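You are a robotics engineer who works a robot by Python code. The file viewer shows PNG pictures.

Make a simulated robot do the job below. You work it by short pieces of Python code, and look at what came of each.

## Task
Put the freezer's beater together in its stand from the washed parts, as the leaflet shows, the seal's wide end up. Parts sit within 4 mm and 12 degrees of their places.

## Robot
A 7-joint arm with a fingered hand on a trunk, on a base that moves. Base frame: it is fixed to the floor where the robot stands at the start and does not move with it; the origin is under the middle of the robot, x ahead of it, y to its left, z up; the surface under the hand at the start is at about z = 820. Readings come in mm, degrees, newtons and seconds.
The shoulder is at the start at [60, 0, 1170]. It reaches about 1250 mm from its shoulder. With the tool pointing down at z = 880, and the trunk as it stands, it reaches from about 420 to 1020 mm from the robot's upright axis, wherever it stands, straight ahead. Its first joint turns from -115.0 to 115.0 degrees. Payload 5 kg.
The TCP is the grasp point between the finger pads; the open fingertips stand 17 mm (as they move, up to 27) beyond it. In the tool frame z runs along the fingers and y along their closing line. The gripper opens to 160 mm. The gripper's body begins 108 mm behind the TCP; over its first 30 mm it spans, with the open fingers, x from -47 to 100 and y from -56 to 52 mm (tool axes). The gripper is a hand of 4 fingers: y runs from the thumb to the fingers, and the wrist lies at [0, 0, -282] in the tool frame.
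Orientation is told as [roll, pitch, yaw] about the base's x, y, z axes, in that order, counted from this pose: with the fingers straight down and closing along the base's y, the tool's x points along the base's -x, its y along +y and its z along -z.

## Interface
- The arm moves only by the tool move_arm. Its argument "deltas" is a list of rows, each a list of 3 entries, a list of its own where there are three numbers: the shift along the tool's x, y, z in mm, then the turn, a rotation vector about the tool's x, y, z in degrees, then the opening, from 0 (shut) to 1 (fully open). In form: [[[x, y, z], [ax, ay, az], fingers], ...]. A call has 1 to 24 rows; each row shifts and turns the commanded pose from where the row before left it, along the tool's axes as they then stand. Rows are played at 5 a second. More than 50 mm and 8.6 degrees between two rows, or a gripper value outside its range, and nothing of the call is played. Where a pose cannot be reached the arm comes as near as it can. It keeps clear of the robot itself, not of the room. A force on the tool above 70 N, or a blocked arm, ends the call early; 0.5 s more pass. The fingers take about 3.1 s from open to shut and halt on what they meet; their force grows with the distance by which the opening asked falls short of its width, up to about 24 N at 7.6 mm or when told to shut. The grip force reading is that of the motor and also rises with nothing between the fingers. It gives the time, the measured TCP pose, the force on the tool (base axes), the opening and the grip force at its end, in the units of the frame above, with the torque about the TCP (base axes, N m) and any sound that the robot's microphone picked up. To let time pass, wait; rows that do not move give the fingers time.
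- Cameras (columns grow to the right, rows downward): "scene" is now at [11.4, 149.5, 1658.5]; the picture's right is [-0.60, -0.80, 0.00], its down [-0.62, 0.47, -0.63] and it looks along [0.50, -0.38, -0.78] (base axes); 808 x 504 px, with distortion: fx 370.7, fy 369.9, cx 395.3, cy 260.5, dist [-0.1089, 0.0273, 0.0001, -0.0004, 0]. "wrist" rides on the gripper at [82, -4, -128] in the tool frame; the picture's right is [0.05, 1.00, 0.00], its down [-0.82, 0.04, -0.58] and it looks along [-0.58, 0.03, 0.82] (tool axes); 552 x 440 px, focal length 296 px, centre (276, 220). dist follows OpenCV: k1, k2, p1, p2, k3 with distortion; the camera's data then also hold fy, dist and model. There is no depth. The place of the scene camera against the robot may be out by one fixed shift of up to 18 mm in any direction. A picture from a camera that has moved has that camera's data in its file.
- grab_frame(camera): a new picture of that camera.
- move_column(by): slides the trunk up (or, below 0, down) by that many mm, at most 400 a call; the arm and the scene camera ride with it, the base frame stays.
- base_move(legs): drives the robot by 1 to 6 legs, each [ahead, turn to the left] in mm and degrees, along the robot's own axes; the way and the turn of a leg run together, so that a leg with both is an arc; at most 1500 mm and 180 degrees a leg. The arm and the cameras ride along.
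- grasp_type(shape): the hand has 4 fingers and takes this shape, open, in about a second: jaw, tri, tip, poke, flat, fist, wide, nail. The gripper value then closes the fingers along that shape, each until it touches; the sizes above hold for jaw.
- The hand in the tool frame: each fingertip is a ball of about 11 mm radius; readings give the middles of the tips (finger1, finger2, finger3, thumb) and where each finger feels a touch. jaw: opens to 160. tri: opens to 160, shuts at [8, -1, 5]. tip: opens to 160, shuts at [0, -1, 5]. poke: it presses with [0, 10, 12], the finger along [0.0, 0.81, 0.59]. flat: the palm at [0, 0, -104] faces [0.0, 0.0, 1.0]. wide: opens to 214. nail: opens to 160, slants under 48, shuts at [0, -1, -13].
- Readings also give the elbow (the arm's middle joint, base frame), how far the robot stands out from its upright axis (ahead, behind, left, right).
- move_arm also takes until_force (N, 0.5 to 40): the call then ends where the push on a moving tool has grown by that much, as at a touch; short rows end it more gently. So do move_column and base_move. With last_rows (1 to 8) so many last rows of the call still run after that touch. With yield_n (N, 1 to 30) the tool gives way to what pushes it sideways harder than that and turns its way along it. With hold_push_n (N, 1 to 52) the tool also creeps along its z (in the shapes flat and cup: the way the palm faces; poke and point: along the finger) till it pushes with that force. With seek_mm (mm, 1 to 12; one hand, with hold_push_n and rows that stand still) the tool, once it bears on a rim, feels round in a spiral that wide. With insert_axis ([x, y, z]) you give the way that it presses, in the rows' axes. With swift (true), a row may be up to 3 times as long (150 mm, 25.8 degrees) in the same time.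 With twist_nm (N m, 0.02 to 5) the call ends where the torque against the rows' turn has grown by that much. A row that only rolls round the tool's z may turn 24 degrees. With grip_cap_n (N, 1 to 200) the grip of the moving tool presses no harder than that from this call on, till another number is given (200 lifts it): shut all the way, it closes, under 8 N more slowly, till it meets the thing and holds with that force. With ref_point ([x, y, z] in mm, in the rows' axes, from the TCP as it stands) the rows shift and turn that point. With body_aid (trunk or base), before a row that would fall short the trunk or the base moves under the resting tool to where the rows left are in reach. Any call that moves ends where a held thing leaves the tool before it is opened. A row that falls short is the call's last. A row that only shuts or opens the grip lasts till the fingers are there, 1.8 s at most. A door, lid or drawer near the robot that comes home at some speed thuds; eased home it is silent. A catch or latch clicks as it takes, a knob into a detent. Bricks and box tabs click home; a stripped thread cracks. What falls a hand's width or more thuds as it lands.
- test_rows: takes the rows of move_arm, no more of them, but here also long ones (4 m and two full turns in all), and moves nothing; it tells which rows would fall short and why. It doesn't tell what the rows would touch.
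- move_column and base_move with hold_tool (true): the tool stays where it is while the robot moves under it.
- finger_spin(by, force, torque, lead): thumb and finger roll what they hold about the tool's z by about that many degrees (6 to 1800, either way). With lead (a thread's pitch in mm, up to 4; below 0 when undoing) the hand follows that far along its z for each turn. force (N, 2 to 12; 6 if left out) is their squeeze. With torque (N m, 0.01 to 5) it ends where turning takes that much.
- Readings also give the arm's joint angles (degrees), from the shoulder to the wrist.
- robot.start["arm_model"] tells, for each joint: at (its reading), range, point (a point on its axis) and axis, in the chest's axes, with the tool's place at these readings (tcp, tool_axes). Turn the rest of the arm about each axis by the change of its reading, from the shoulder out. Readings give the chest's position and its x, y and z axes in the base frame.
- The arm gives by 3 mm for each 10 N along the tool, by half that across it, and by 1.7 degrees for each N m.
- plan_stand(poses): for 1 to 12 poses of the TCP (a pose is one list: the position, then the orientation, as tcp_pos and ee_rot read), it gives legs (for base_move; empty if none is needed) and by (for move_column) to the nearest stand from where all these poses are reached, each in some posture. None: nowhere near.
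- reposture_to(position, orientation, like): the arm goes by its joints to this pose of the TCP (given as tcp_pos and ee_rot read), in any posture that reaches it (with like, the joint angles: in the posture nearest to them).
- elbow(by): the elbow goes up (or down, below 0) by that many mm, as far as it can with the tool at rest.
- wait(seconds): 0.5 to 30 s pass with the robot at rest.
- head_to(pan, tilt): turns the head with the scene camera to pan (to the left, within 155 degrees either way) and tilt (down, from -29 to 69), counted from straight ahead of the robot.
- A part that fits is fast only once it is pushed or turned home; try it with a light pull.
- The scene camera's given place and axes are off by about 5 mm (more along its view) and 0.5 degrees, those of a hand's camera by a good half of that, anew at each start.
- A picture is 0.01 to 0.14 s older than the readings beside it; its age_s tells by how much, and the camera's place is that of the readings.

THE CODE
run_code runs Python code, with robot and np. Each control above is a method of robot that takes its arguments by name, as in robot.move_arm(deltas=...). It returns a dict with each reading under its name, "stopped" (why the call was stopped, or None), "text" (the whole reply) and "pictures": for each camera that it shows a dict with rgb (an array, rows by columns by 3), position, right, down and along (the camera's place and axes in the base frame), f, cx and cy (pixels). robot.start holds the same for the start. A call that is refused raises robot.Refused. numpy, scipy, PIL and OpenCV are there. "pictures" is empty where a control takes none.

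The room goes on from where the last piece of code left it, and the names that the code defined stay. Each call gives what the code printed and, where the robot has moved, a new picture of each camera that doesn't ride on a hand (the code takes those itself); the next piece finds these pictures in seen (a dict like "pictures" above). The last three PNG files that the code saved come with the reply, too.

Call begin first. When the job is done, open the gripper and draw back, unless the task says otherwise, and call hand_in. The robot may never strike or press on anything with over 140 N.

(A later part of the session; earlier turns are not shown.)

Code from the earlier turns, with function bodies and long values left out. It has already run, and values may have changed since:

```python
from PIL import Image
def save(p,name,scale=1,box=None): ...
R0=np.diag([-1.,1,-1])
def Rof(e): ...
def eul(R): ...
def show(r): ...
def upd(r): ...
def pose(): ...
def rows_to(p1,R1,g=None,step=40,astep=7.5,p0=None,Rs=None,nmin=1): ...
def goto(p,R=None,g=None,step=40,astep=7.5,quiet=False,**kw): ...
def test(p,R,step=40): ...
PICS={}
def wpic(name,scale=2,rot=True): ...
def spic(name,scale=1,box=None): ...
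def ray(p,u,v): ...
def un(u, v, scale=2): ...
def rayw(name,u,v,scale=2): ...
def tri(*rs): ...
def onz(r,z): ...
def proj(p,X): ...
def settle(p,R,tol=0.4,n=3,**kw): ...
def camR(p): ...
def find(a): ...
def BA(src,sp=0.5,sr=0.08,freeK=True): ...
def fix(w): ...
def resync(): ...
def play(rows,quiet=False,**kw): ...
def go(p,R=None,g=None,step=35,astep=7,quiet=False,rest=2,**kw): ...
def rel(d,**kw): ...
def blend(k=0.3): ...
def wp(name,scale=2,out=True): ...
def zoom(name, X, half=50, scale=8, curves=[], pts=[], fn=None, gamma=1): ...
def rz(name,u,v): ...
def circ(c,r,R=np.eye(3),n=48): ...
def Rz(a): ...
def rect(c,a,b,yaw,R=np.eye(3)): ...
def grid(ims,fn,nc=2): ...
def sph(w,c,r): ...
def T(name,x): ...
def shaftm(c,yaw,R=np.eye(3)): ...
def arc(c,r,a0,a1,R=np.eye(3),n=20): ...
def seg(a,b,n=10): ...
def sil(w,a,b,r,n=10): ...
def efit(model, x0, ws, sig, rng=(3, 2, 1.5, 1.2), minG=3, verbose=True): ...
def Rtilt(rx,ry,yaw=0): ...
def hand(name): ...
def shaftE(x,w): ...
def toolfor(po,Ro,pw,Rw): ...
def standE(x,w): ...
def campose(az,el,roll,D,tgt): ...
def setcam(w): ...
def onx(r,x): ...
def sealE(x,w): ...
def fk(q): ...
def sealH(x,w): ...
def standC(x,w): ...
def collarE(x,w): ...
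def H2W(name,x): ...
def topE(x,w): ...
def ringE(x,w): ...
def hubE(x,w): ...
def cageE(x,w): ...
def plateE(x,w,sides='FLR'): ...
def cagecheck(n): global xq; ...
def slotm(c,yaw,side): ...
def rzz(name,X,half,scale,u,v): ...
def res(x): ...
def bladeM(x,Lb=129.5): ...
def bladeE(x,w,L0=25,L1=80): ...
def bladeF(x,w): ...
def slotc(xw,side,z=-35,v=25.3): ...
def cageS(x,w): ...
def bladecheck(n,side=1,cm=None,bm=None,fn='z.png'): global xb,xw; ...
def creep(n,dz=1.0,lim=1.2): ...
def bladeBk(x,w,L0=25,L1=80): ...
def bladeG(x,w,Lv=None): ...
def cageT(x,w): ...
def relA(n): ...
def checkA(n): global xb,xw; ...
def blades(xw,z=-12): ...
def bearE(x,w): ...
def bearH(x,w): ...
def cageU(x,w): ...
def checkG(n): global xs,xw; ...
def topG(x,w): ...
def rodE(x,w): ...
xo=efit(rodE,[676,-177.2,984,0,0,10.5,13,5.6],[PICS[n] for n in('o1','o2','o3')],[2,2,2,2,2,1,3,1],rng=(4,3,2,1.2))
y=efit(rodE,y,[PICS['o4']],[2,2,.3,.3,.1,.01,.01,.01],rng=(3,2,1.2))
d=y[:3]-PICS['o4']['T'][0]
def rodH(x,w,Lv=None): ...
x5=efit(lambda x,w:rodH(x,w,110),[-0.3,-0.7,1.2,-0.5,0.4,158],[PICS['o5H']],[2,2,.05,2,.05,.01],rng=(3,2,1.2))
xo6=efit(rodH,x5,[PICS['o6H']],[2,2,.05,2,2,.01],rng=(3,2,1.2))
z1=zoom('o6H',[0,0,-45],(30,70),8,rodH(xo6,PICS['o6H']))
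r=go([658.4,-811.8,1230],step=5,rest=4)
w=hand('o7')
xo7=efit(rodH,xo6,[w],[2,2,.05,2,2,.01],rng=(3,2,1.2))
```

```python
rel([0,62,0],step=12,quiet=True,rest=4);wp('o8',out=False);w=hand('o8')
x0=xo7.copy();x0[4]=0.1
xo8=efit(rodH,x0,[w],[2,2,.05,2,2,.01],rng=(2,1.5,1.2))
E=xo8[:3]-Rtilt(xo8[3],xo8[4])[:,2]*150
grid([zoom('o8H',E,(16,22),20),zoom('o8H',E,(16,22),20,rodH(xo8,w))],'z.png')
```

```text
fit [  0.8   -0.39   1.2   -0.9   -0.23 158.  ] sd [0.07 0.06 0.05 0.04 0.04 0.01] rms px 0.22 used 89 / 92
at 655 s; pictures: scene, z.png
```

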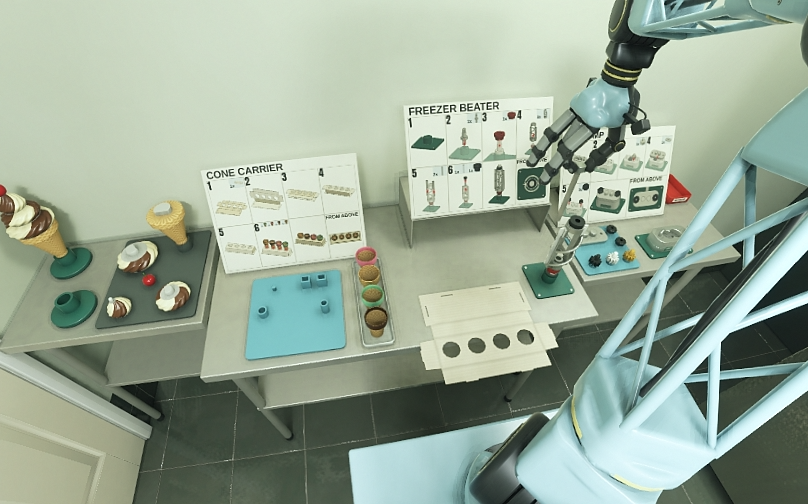

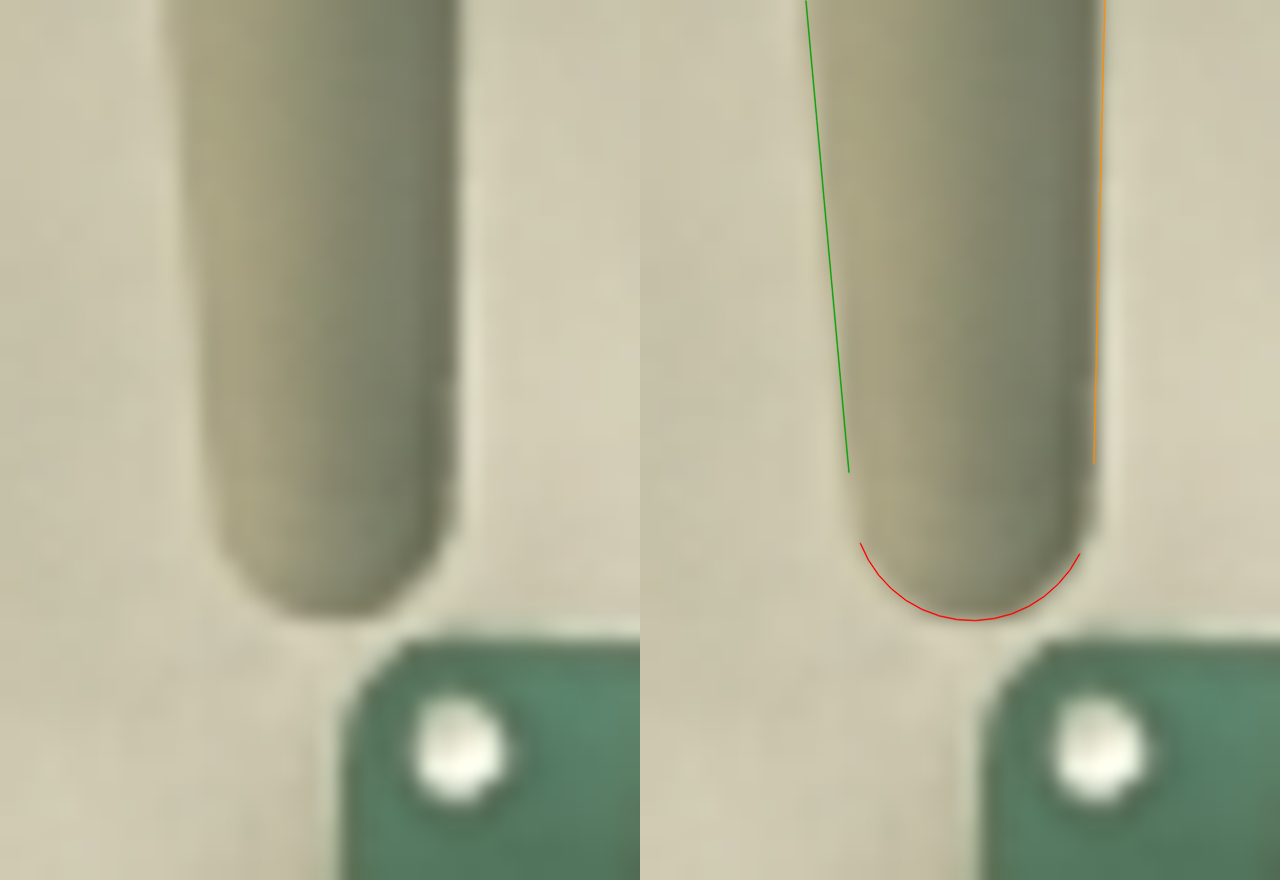

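```python
x0=xo8.copy();x0[5]=156.5;x0[4]=-0.08
xr_=efit(rodH,x0,[w],[2,2,.05,2,2,.01],rng=(1.5,1.2))
Ro=Rtilt(xr_[3],xr_[4]);bot=xr_[:3]-Ro[:,2]*160
p,R=toolfor(bot,Ro,[658.4,-811.6,1059+12],Rz(-1.5));go(p,R,step=12,astep=1,quiet=True)
r=rel([0,0,-8],step=2,until_force=2,rest=3)
def bearT(x,w):
    c=np.array(x[:3]);return [arc(c,18.56,35,100,n=16),arc(c,18.56,260,325,n=16),arc(c,18.5,130,230,n=16)]
def checkR(n,Lv=None,fn='z.png'):
    global xr_,xbt
    wp(n,out=False);w=hand(n)
    xr_=efit(lambda x,w:rodH(x,w,Lv or 140),xr_,[w],[.5,1,.05,1,.01,.01],rng=(1.5,1.2),verbose=False)
    xbt=efit(bearT,[658.4,-811.8,1059.0],[PICS[n]],[2,2,.1],rng=(3,2,1.2),verbose=False)
    Ro=Rtilt(xr_[3],xr_[4]);ax=PICS[n]['T'][1]@R0.T@Ro[:,2];e=H2W(n,xr_[:3]-Ro[:,2]*160)
    at=e+ax*(max(xbt[2],e[2])-e[2])/ax[2];d=np.r_[(at-xbt)[:2],e[2]-xbt[2]]
    print('rod',xr_.round(2).tolist(),'bearing',xbt.round(2),'d',d.round(2),'axis',ax.round(4))
    if fn: grid([zoom(n,xbt,(35,40),10,gamma=0.7),zoom(n,xbt,(35,40),10,bearT(xbt,0)+[circ(xbt,6.3)]+[np.array([H2W(n,q) for q in c]) for c in rodH(xr_,w,Lv)[3:]],gamma=0.7)],fn)
    return d
d=checkR('o9')
for i in range(4):
    if np.abs(d[:2]).max()<0.35: break
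    rel([-0.8*d[0],-0.8*d[1],0],quiet=True,rest=3);d=checkR('o10_%d'%i)
```

```text
fit [ 8.200e-01 -3.900e-01  1.200e+00 -9.100e-01 -7.000e-02  1.565e+02] sd [0.07 0.06 0.05 0.04 0.04 0.01] rms px 0.21 used 89 / 92
{'t': 658.6, 'tcp_pos': [657.8, -811.8, 1220.4], 'ee_rot': [0.7, 0.0, -1.4], 'contact_force': [-0.2, 1.1, -1.7], 'ft_torque': [-0.01, -0.02, -0.02], 'finger_gap': 22.0, 'grip_force': 23.5, 'joint angles': [60.5, 20.1, 33.0, 94.3, -10.9, 69.3, -114.8]} STOP: None
   cmd [ 657.6 -811.2 1221.8] [ 0.9  0.1 -1.5]
rod [0.84, -0.47, 1.2, -0.89, -0.07, 156.5] bearing [ 656.57 -812.07 1059.03] d [ 2.99 -0.58  1.91] axis [-0.001   0.0034  1.    ]
rod [0.87, -0.47, 1.2, -0.89, -0.07, 156.5] bearing [ 657.7  -812.14 1059.02] d [-1.03 -0.66  2.14] axis [-2.0e-04  2.8e-03  1.0e+00]
rod [0.85, -0.46, 1.21, -0.89, -0.07, 156.5] bearing [ 657.63 -812.23 1059.03] d [-0.87 -0.63  2.13] axis [-2.0e-04  2.9e-03  1.0e+00]
rod [0.82, -0.46, 1.2, -0.9, -0.07, 156.5] bearing [ 657.12 -811.86 1059.05] d [1.2  0.25 2.57] axis [-7.0e-04  3.5e-03  1.0e+00]
rod [0.79, -0.47, 1.2, -0.89, -0.07, 156.5] bearing [ 656.72 -811.14 1059.05] d [0.26 0.29 2.18] axis [-9.0e-04  3.6e-03  1.0e+00]
at 662 s; pictures: scene, z.png
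```

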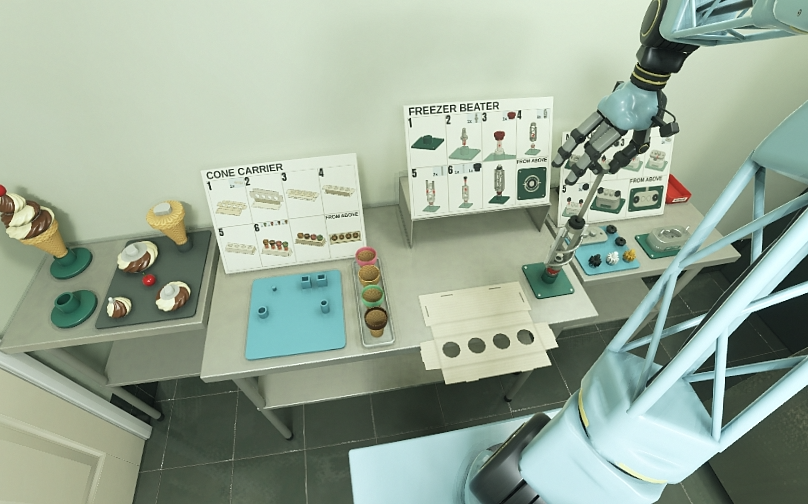

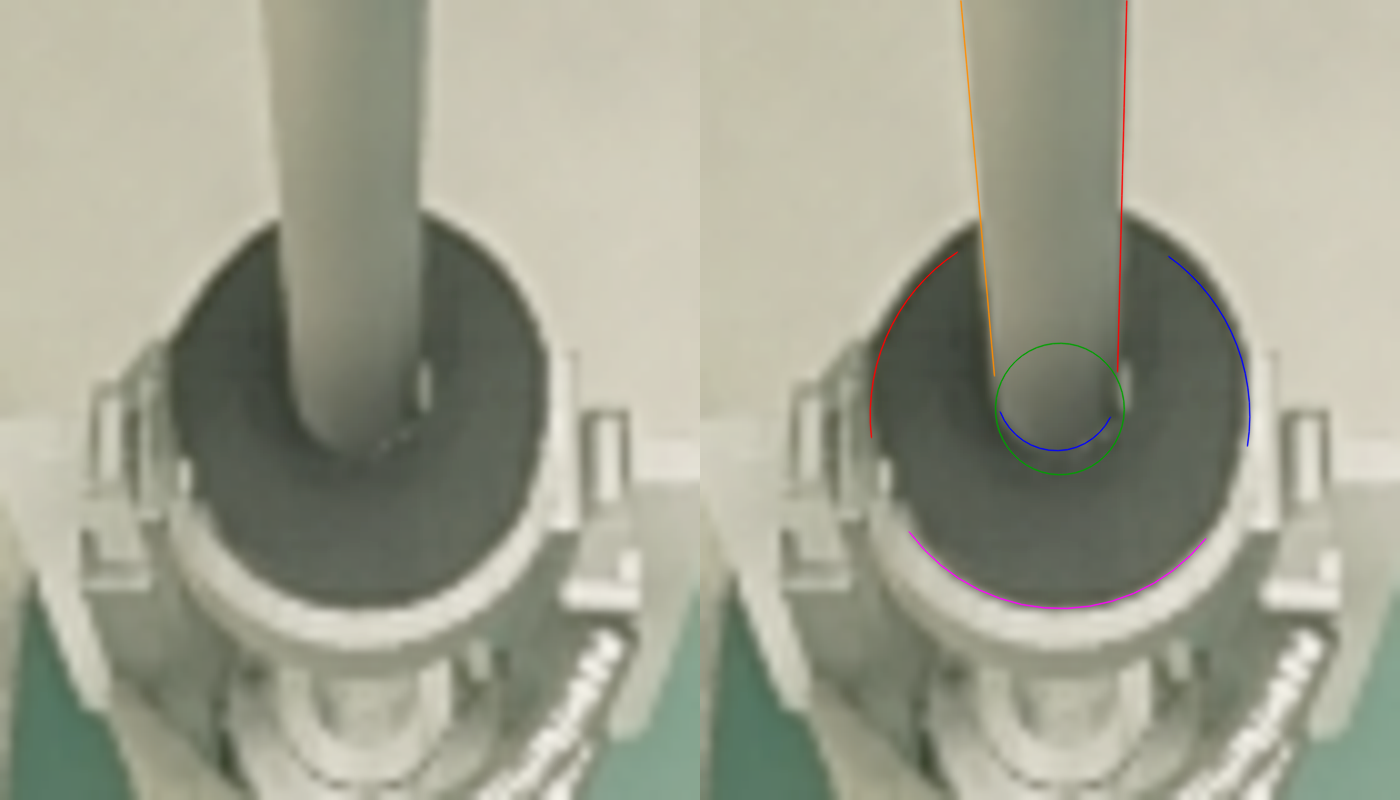

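```python
def bearT(x,w):
    c=np.array(x[:3]);return [arc(c,18.56,28,85,n=18),arc(c,18.56,275,332,n=18),arc(c-[0,0,11.1],18.56,130,230,n=16)]
d=checkR('o11')
for i in range(5):
    if np.abs(d[:2]).max()<0.4: break
    rel([-0.7*d[0],-0.7*d[1],0],quiet=True,rest=3);d=checkR('o12_%d'%i)
```

```text
rod [0.79, -0.47, 1.19, -0.89, -0.07, 156.5] bearing [ 658.91 -811.12 1059.01] d [-1.92  0.27  2.21] axis [-9.0e-04  3.6e-03  1.0e+00]
rod [0.83, -0.46, 1.19, -0.87, -0.07, 156.5] bearing [ 659.67 -810.21 1059.02] d [-0.38  0.67  3.09] axis [-0.0016  0.0015  1.    ]
rod [0.83, -0.48, 1.19, -0.89, -0.07, 156.5] bearing [ 659.6  -810.43 1059.01] d [-0.1   0.33  2.7 ] axis [-0.0016  0.0018  1.    ]
at 664 s; pictures: scene, z.png
```

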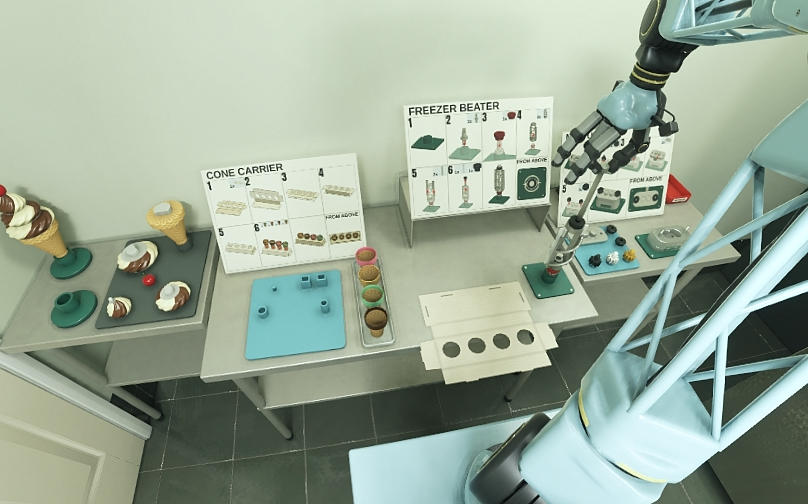

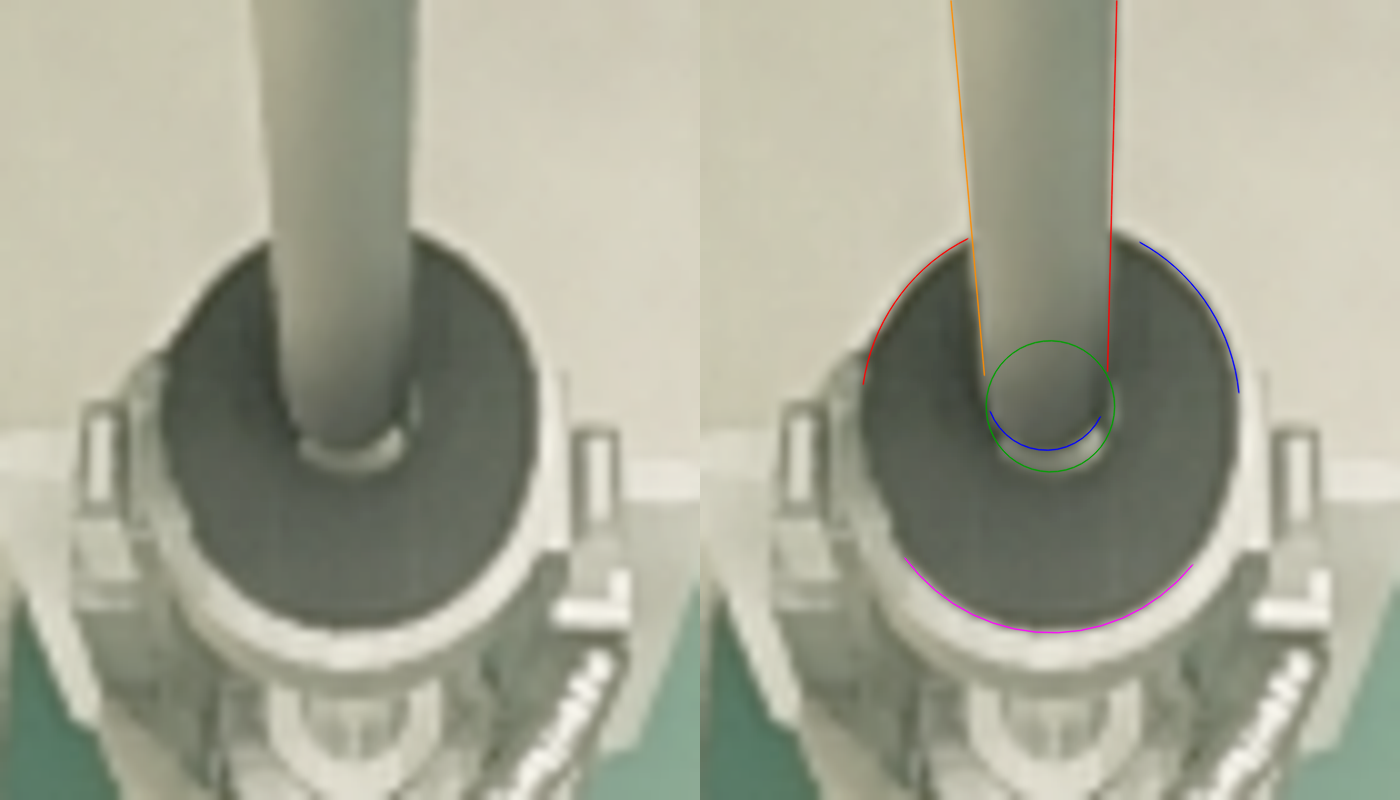

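```python
ok=creep(12,1.0,1.2)
d=checkR('o13',Lv=130)
```

```text
1220.8 1218.3 [ 0.12 -0.41 -0.1 ]
1219.8 1217.6 [ 0.36 -0.45 -0.06]
1218.8 1217.4 [ 0.11 -0.08  0.38]
1217.8 1216.5 [ 0.06 -0.13  0.26]
1216.8 1216.2 [ 0.07 -0.43 -0.04]
1215.8 1215.0 [-0.21 -0.29 -0.36]
1214.8 1213.9 [ 0.24 -0.25  0.2 ]
1213.8 1213.1 [-0.07 -0.26 -0.29]
1212.8 1211.7 [-0.08 -0.28 -0.12]
1211.8 1209.8 [-0.01 -0.26 -0.  ]
1210.8 1209.8 [-0.05 -0.44  0.1 ]
1209.8 1209.7 [ 0.06 -0.22  0.16]
rod [0.8, -0.47, 1.18, -0.89, -0.07, 156.5] bearing [ 657.55 -811.43 1059.02] d [-0.13 -0.29 -8.48] axis [-3.0e-04  3.4e-03  1.0e+00]
at 678 s; pictures: scene, z.png
```

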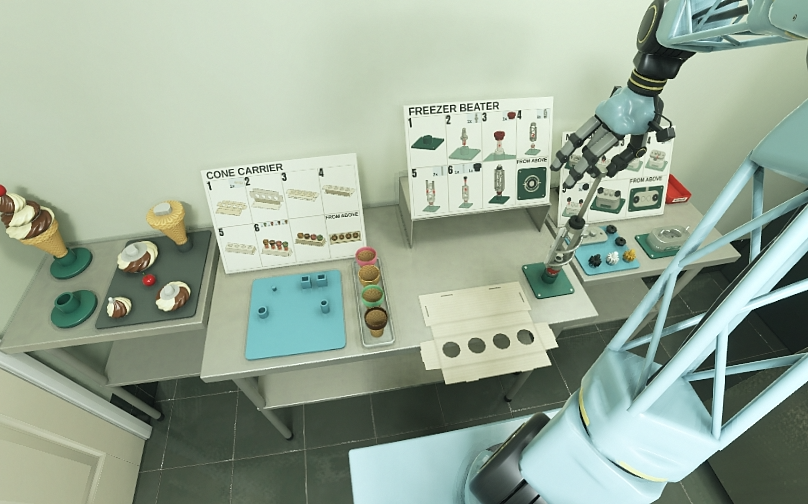

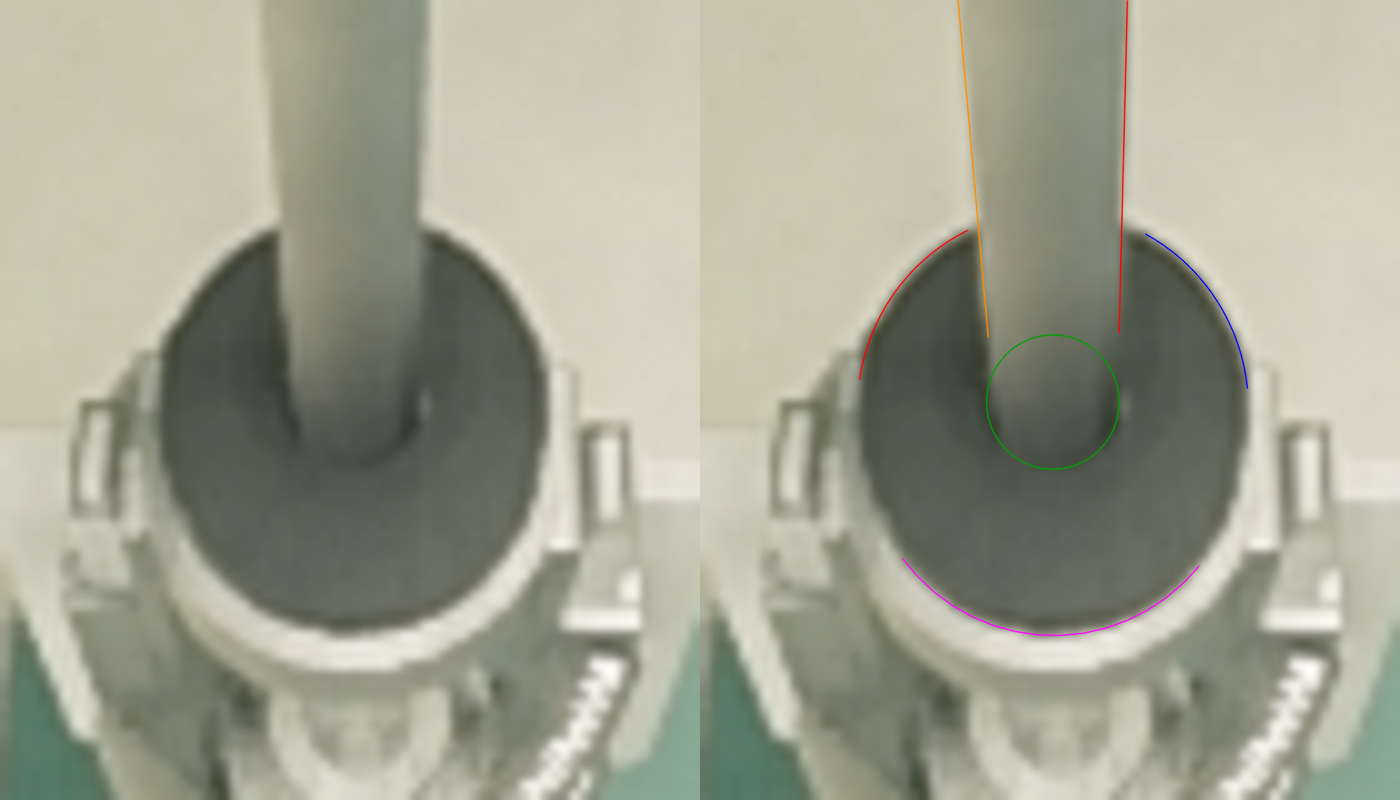

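```python
r=rel([0,0,-45],step=2.2,until_force=2.5,rest=3);print(r.get('mean force'))
d=checkR('o14',Lv=85,fn=None)
if not r['stopped']:
    r=rel([-0.7*d[0],-0.7*d[1],-40],step=2,until_force=2.5,rest=3);print(r.get('mean force'))
    d=checkR('o15',Lv=50,fn=None)
if not r['stopped']:
    r=rel([-0.7*d[0],-0.7*d[1],-36],step=2,until_force=2.5,rest=3);print(r.get('mean force'))
wp('o16',out=False)
xw=efit(lambda x,w:cageE(x,w)[3:],[658.3,-812,1047.9,0,0,-1.3],[PICS['o16']],[2,2,.3,1,1,1],rng=(3,2,1.2))
grid([zoom('o16',[658.3,-812,990],(50,80),7,gamma=0.8),zoom('o16',[658.3,-812,990],(50,80),7,cageE(xw,0)[3:],gamma=0.8)],'z.png')
```

```text
{'t': 683.4, 'tcp_pos': [658.0, -810.2, 1166.3], 'ee_rot': [0.7, 0.0, -1.4], 'contact_force': [0.3, -0.1, -1.6], 'ft_torque': [-0.02, 0.03, 0.01], 'finger_gap': 22.0, 'grip_force': 23.7, 'joint angles': [61.0, 22.4, 33.7, 98.7, -13.0, 63.3, -113.0]} STOP: None
   cmd [ 657.4 -810.5 1164.8] [ 0.9  0.1 -1.5]
[-0.31, 0.02, -1.79]
rod [0.89, -0.42, 1.2, -1.03, -0.07, 156.5] bearing [ 658.95 -811.12 1059.03] d [  0.2    0.16 -52.56] axis [-6.0e-04  6.3e-03  1.0e+00]
{'t': 688.4, 'tcp_pos': [657.6, -810.8, 1123.7], 'ee_rot': [0.7, 0.0, -1.4], 'contact_force': [-0.7, -0.5, -1.0], 'ft_torque': [0.01, -0.02, -0.02], 'finger_gap': 22.0, 'grip_force': 24.3, 'joint angles': [60.1, 24.4, 32.7, 101.4, -14.4, 58.9, -111.8]} STOP: None
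   cmd [ 657.2 -810.6 1124.8] [ 0.9  0.1 -1.5]
[-0.18, -0.02, -1.65]
rod [0.89, -0.47, 1.21, -0.85, -0.07, 156.5] bearing [ 658.37 -811.62 1059.01] d [ 3.000e-02  8.300e-01 -9.424e+01] axis [-4.0e-04  2.6e-03  1.0e+00]
{'t': 693.0, 'tcp_pos': [658.2, -811.2, 1088.3], 'ee_rot': [0.7, 0.0, -1.4], 'contact_force': [0.3, 0.4, -1.5], 'ft_torque': [0.03, -0.01, 0.0], 'finger_gap': 22.0, 'grip_force': 23.7, 'joint angles': [59.3, 26.6, 31.7, 103.1, -15.9, 55.2, -110.8]} STOP: None
   cmd [ 657.2 -811.2 1088.8] [ 0.9  0.1 -1.5]
[0.02, 0.18, -1.48]
fit [ 6.5742e+02 -8.1111e+02  1.0480e+03 -5.0000e-02 -1.1000e-01 -1.5300e+00] sd [0.13 0.15 0.31 0.08 0.07 0.21] rms px 0.17 used 62 / 79
at 693 s; pictures: scene, z.png
```

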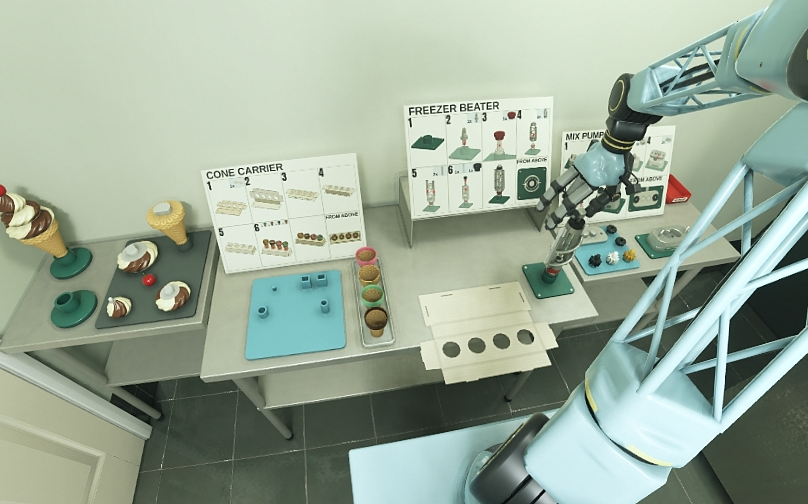

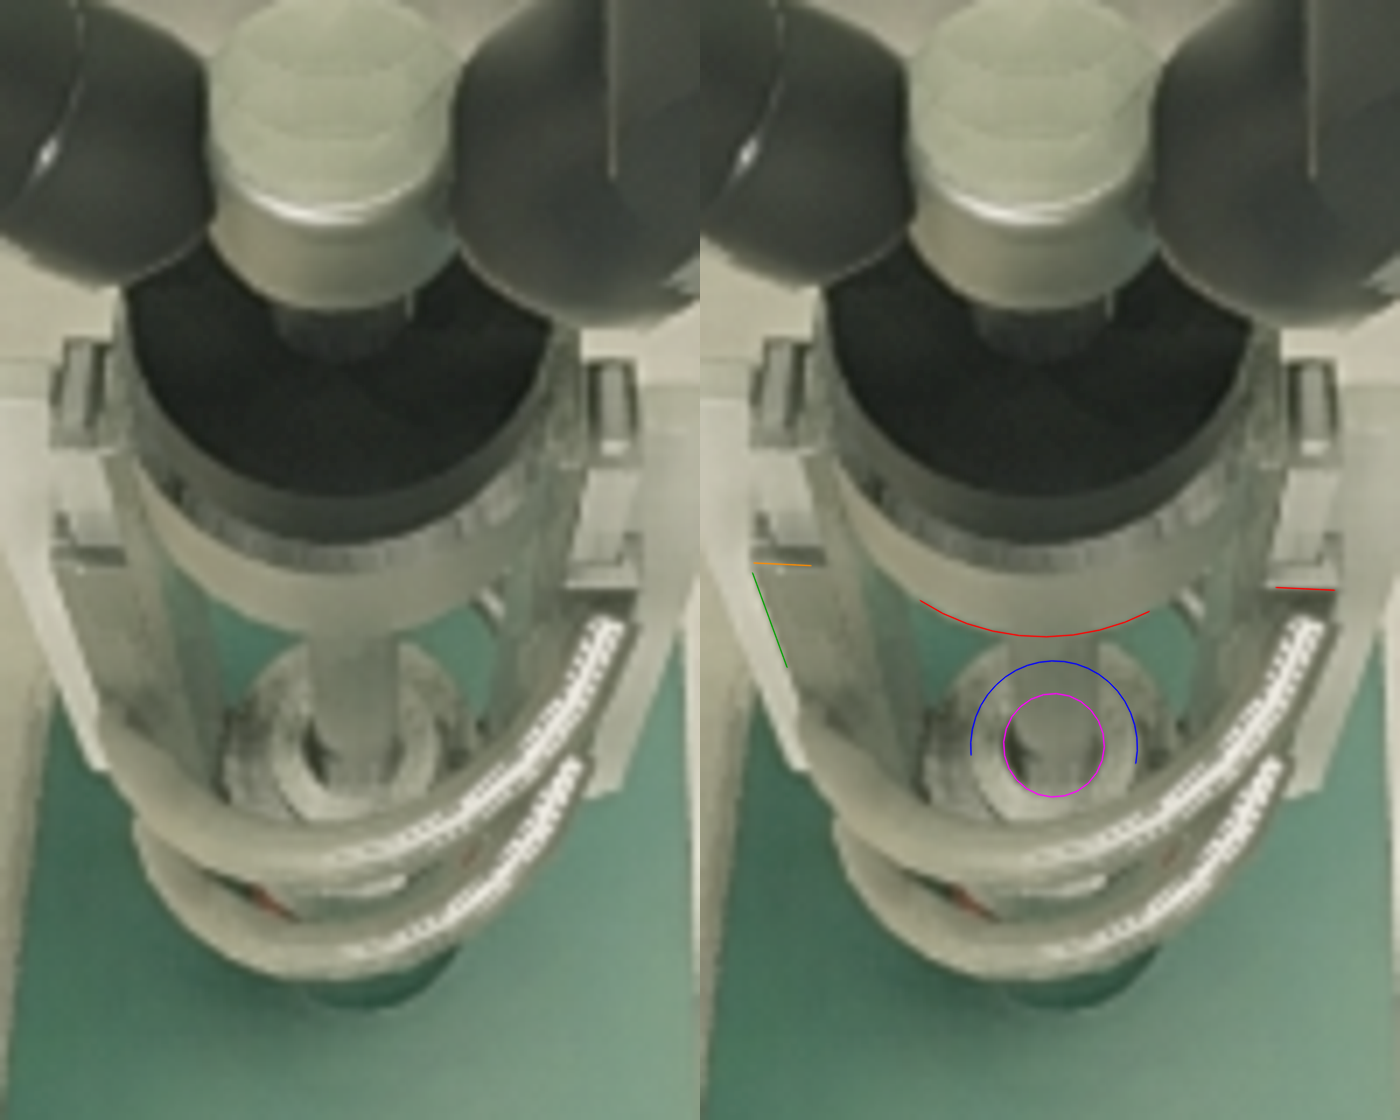

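```python
r=rel([0,0,-18],step=1,until_force=2,rest=0);print(r.get('touch'))
r=upd(robot.wait(seconds=0.6));print(r['mean force'],r.get('touch'))
wp('o17',out=False);z1=zoom('o17',[658.3,-812,995],(50,80),7,gamma=0.8)
rel([0,0,0.7],quiet=True)
play([[[0,0,0],[0,0,0],g] for g in (0.13,0.17,0.3,0.3)],quiet=True)
upd(robot.wait(seconds=1));wp('o18',out=False)
grid([z1,zoom('o18',[658.3,-812,995],(50,80),7,gamma=0.8)],'z.png')
```

```text
{'t': 696.6, 'tcp_pos': [658.0, -810.7, 1075.3], 'ee_rot': [0.7, 0.0, -1.4], 'contact_force': [-0.1, 0.3, -0.7], 'ft_torque': [0.04, 0.04, 0.0], 'finger_gap': 22.0, 'grip_force': 23.9, 'joint angles': [59.0, 27.3, 31.3, 103.8, -16.4, 53.9, -110.4]} STOP: stopped in row 15: the force on the tool changed by as much as was asked; the commanded pose now lies on the row's line, as far along as the tool got
   cmd [ 658.  -810.7 1075.3] [ 0.7  0.  -1.4]
[None, [-0.3, 10.0, 5.0], None, [-0.6, -10.5, 2.8]]
[0.07, -0.32, -1.48] [None, [-1.5, 10.0, 4.0], None, [-0.4, -11.2, 3.0]]
at 701 s; pictures: scene, z.png
```

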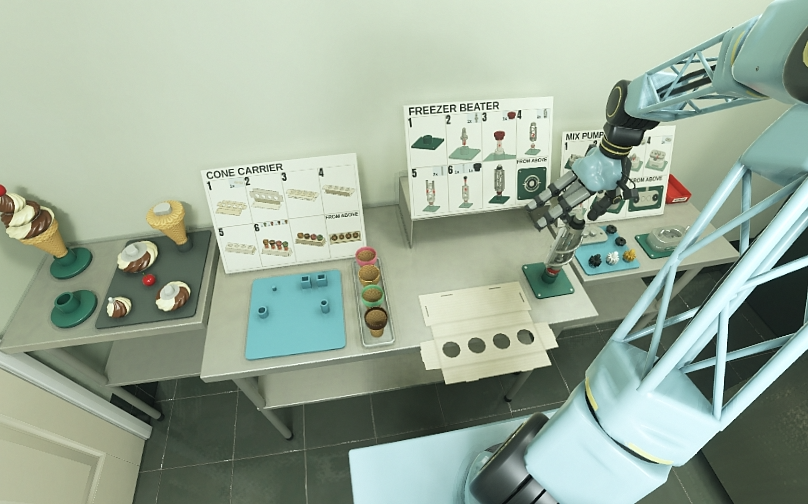

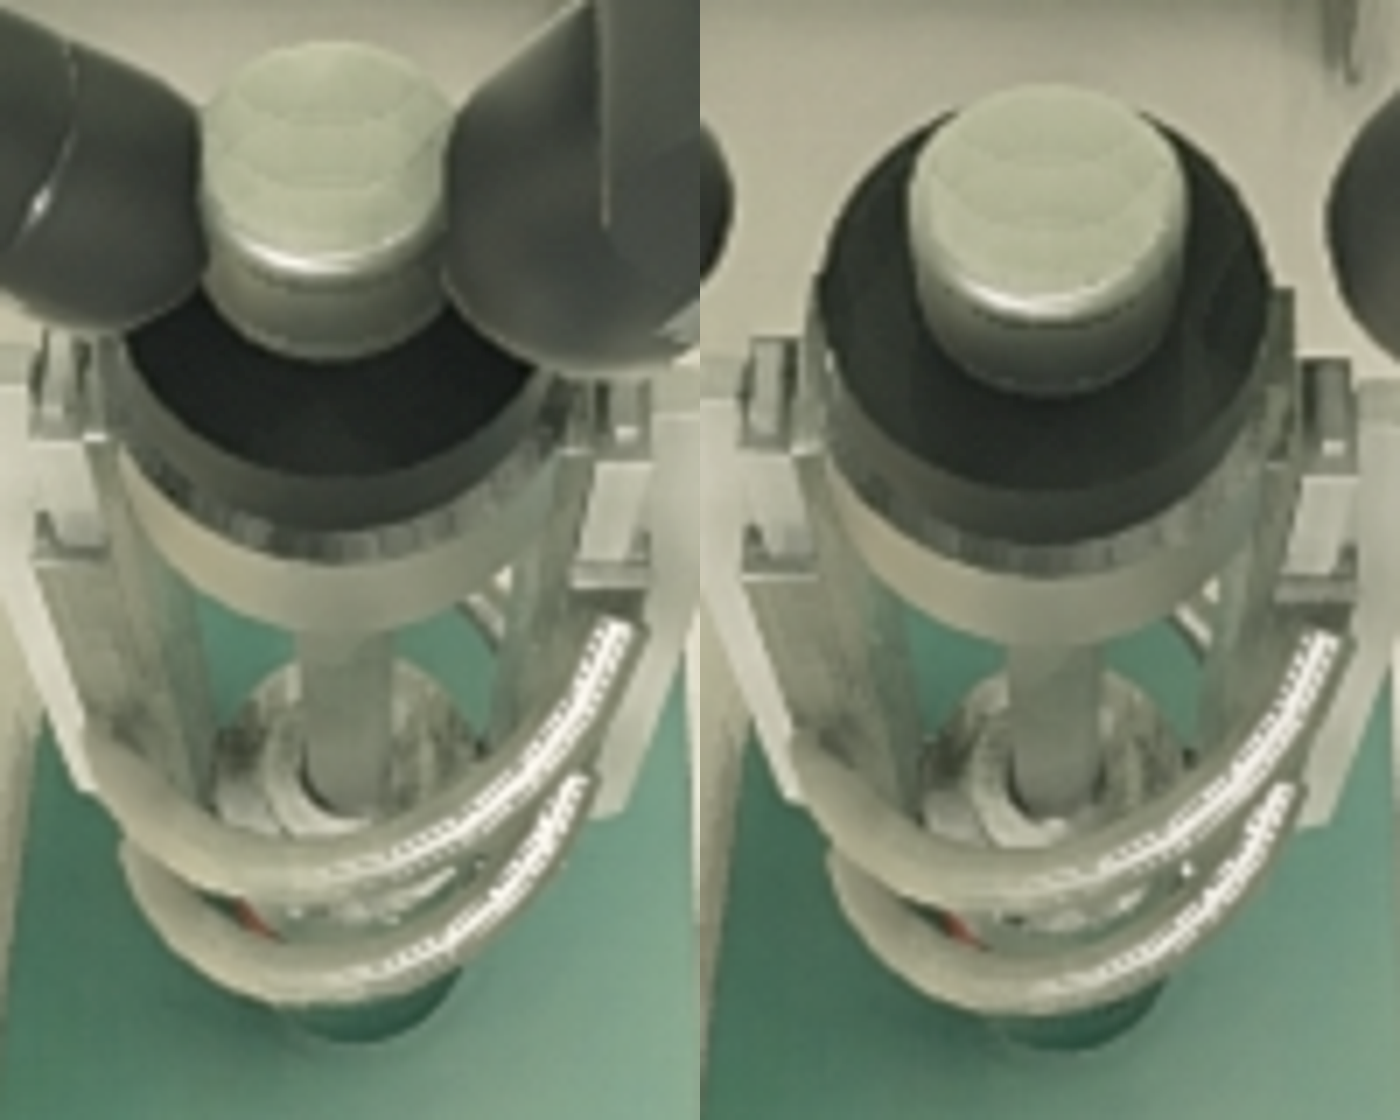

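```python
rel([0,0,45],quiet=True,step=15)
go([630,-805,1125],[0,0,-15],g=1,quiet=True);blend(0.3)
go([618,-798,1068],[0,-48,-15],quiet=True,astep=5,step=12,until_force=3);blend(0.3);wp('v1',out=False)
go([570,-790,1060],[0,-40,-15],quiet=True,astep=5,step=15)
go([560,-790,965],[0,-40,-15],astep=5,step=12,until_force=3);blend(0.3);wp('v2',out=False)
go([560,-790,1060],[0,-30,-15],quiet=True,astep=4,step=15)
r=go([560,-760,1150],[0,0,-15],astep=5,step=20);blend(0.3)
zoom('v1',[658.3,-812,1050],(70,55),7,gamma=0.7,fn='z0.png')
zoom('v2',[658.3,-812,945],(90,160),4,gamma=0.8,fn='z.png');
```

```text
{'t': 712.3, 'tcp_pos': [560.2, -788.9, 964.0], 'ee_rot': [-0.1, -40.4, -15.2], 'contact_force': [-0.1, -1.0, 0.1], 'ft_torque': [0.0, 0.0, 0.02], 'finger_gap': 159.9, 'grip_force': 0.1, 'joint angles': [99.1, 35.5, 55.4, 143.7, 7.2, -17.8, -141.1]} STOP: None
   cmd [ 560. -790.  965.] [ -0. -40. -15.]
{'t': 716.2, 'tcp_pos': [558.6, -760.2, 1151.9], 'ee_rot': [0.1, 0.1, -15.3], 'contact_force': [-0.9, -0.3, 1.0], 'ft_torque': [-0.01, -0.02, -0.02], 'finger_gap': 159.9, 'grip_force': 0.1, 'joint angles': [73.9, 11.4, 41.8, 115.6, -9.0, 56.3, -103.6]} STOP: None
   cmd [ 560. -760. 1150.] [  0.   0. -15.]
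at 716 s; pictures: scene, z0.png, z.png
```

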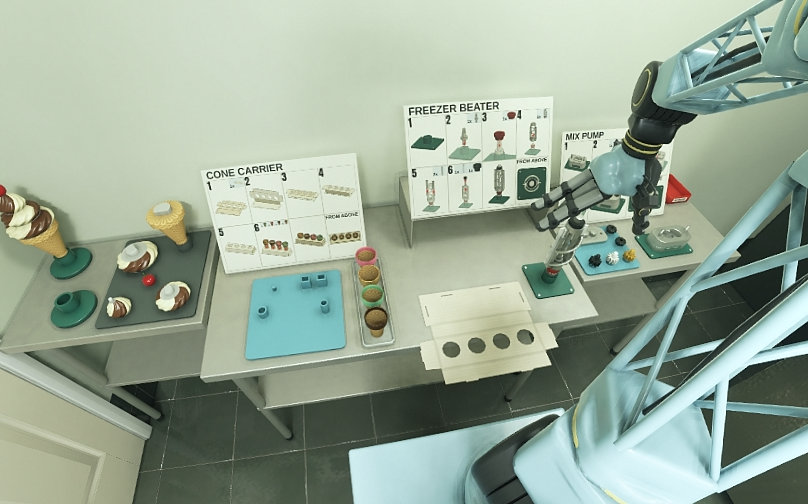

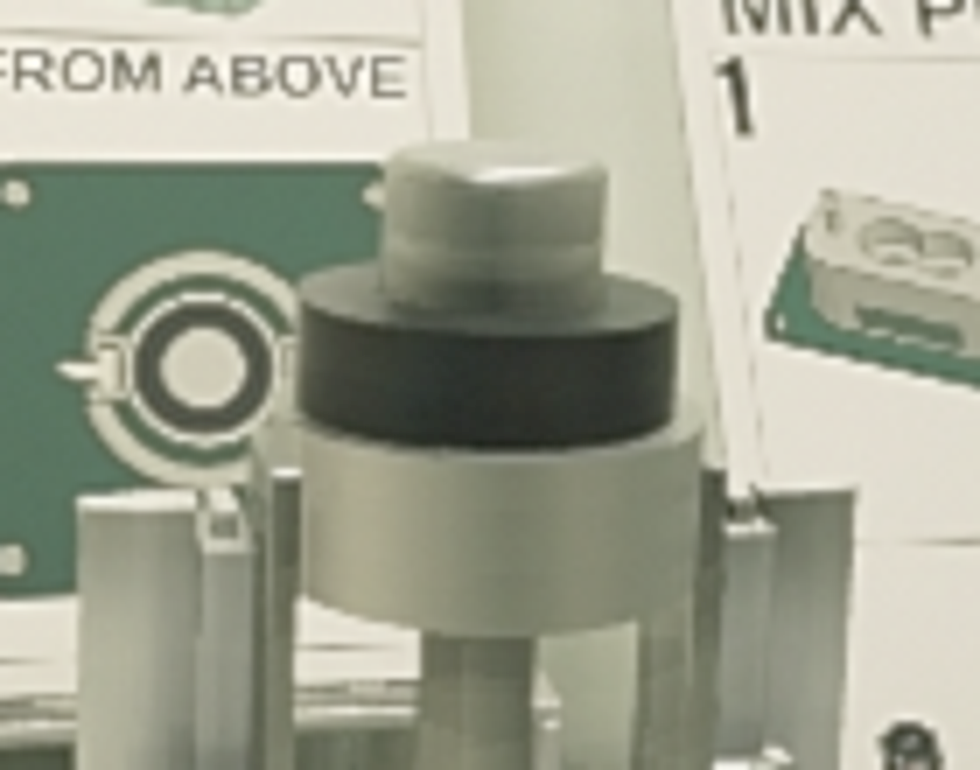

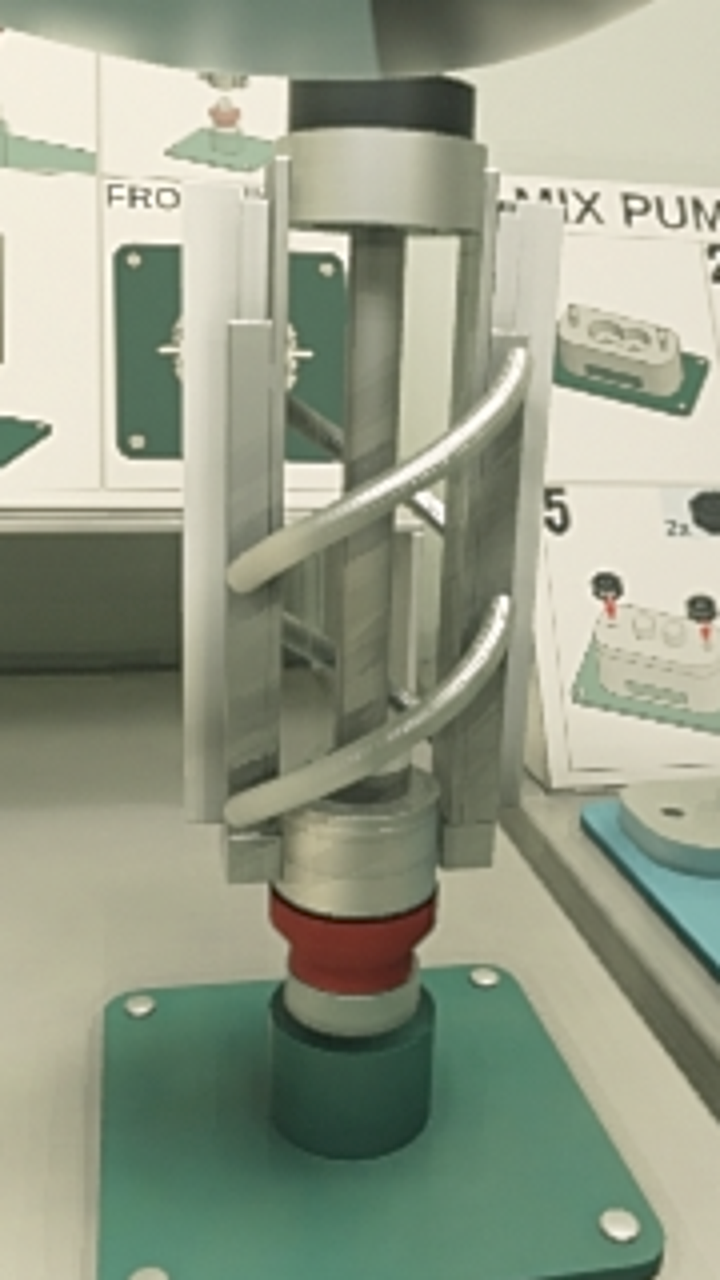

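```python
im=np.ascontiguousarray(PICS['w3']['rgb'][::-1,::-1])
a=np.array(Image.fromarray(im).crop((330,135,390,190)).resize((840,770),Image.BICUBIC))
b=np.array(Image.fromarray(im).crop((322,275,382,330)).resize((840,770),Image.BICUBIC))
grid([a,b],'z.png')
r=go([560,-520,1220],[0,0,0],g=1)
upd(robot.grasp_type(shape='jaw'))
upd(robot.wait(seconds=3))
```

```text
{'t': 718.6, 'tcp_pos': [560.8, -520.5, 1220.7], 'ee_rot': [0.1, 0.0, 0.1], 'contact_force': [0.7, 1.3, -0.1], 'ft_torque': [0.02, -0.01, 0.0], 'finger_gap': 159.9, 'grip_force': 0.0, 'joint angles': [66.0, -9.7, 50.8, 122.7, 8.4, 63.8, -110.7]} STOP: None
   cmd [ 560. -520. 1220.] [0. 0. 0.]
at 722 s; pictures: scene, z.png
```

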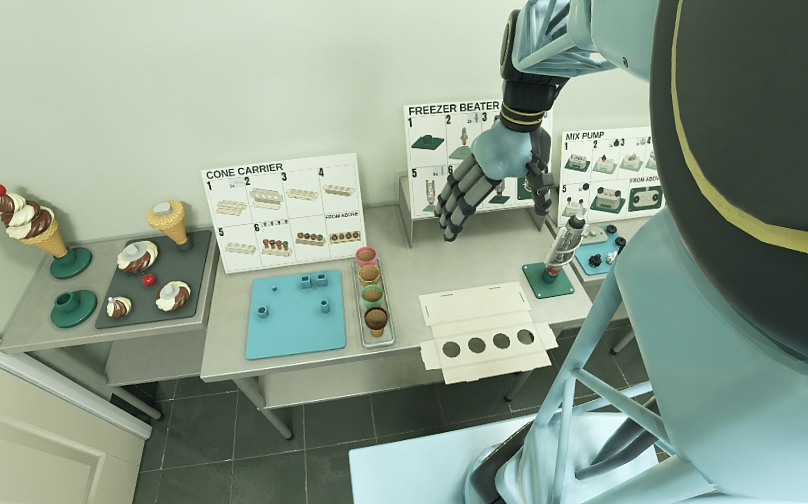

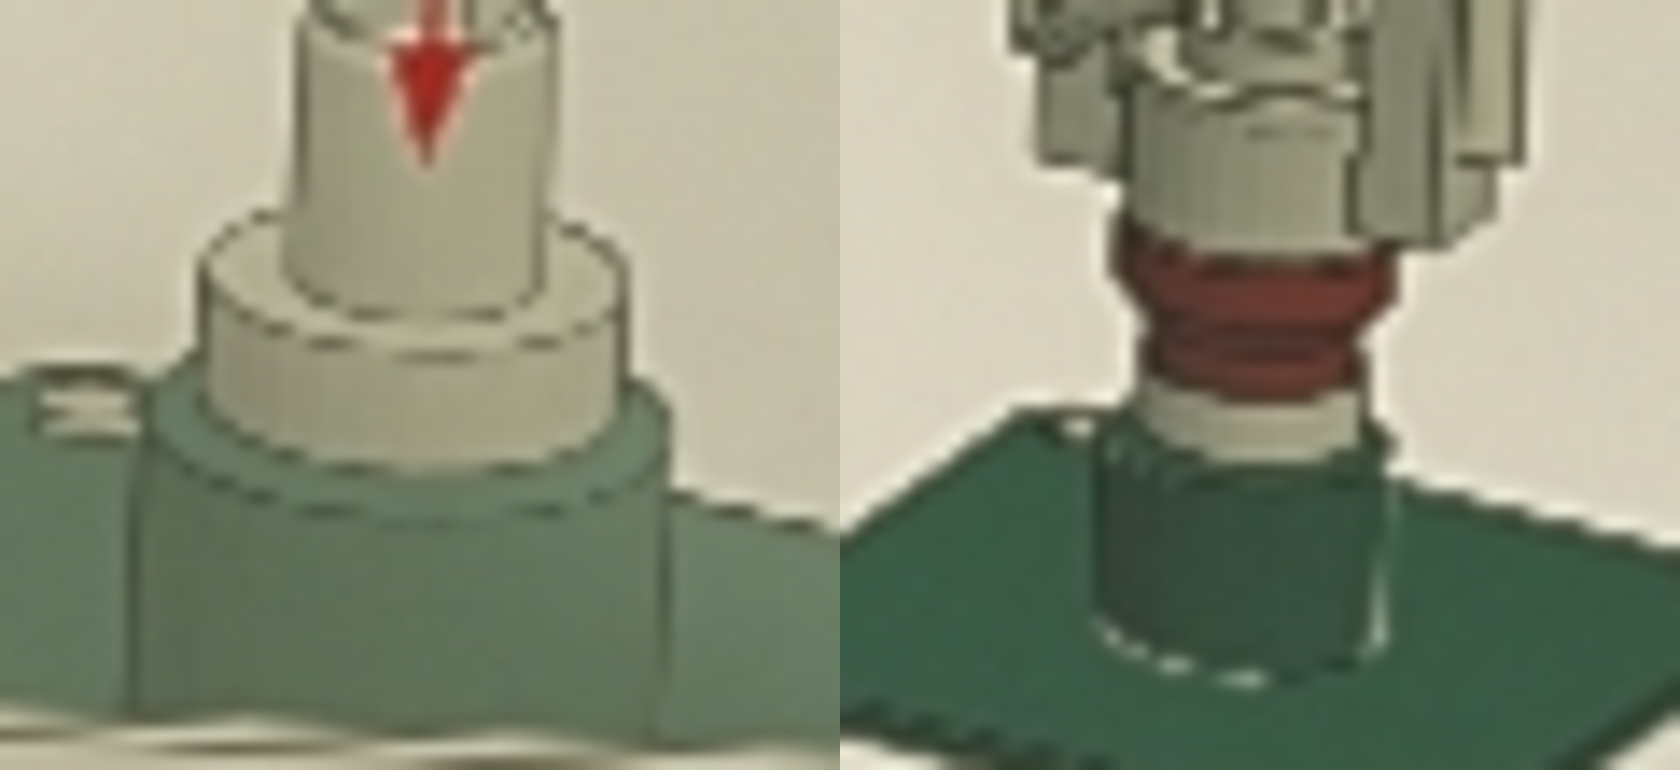

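Request:
hand_in()

```text
Handed in.
```

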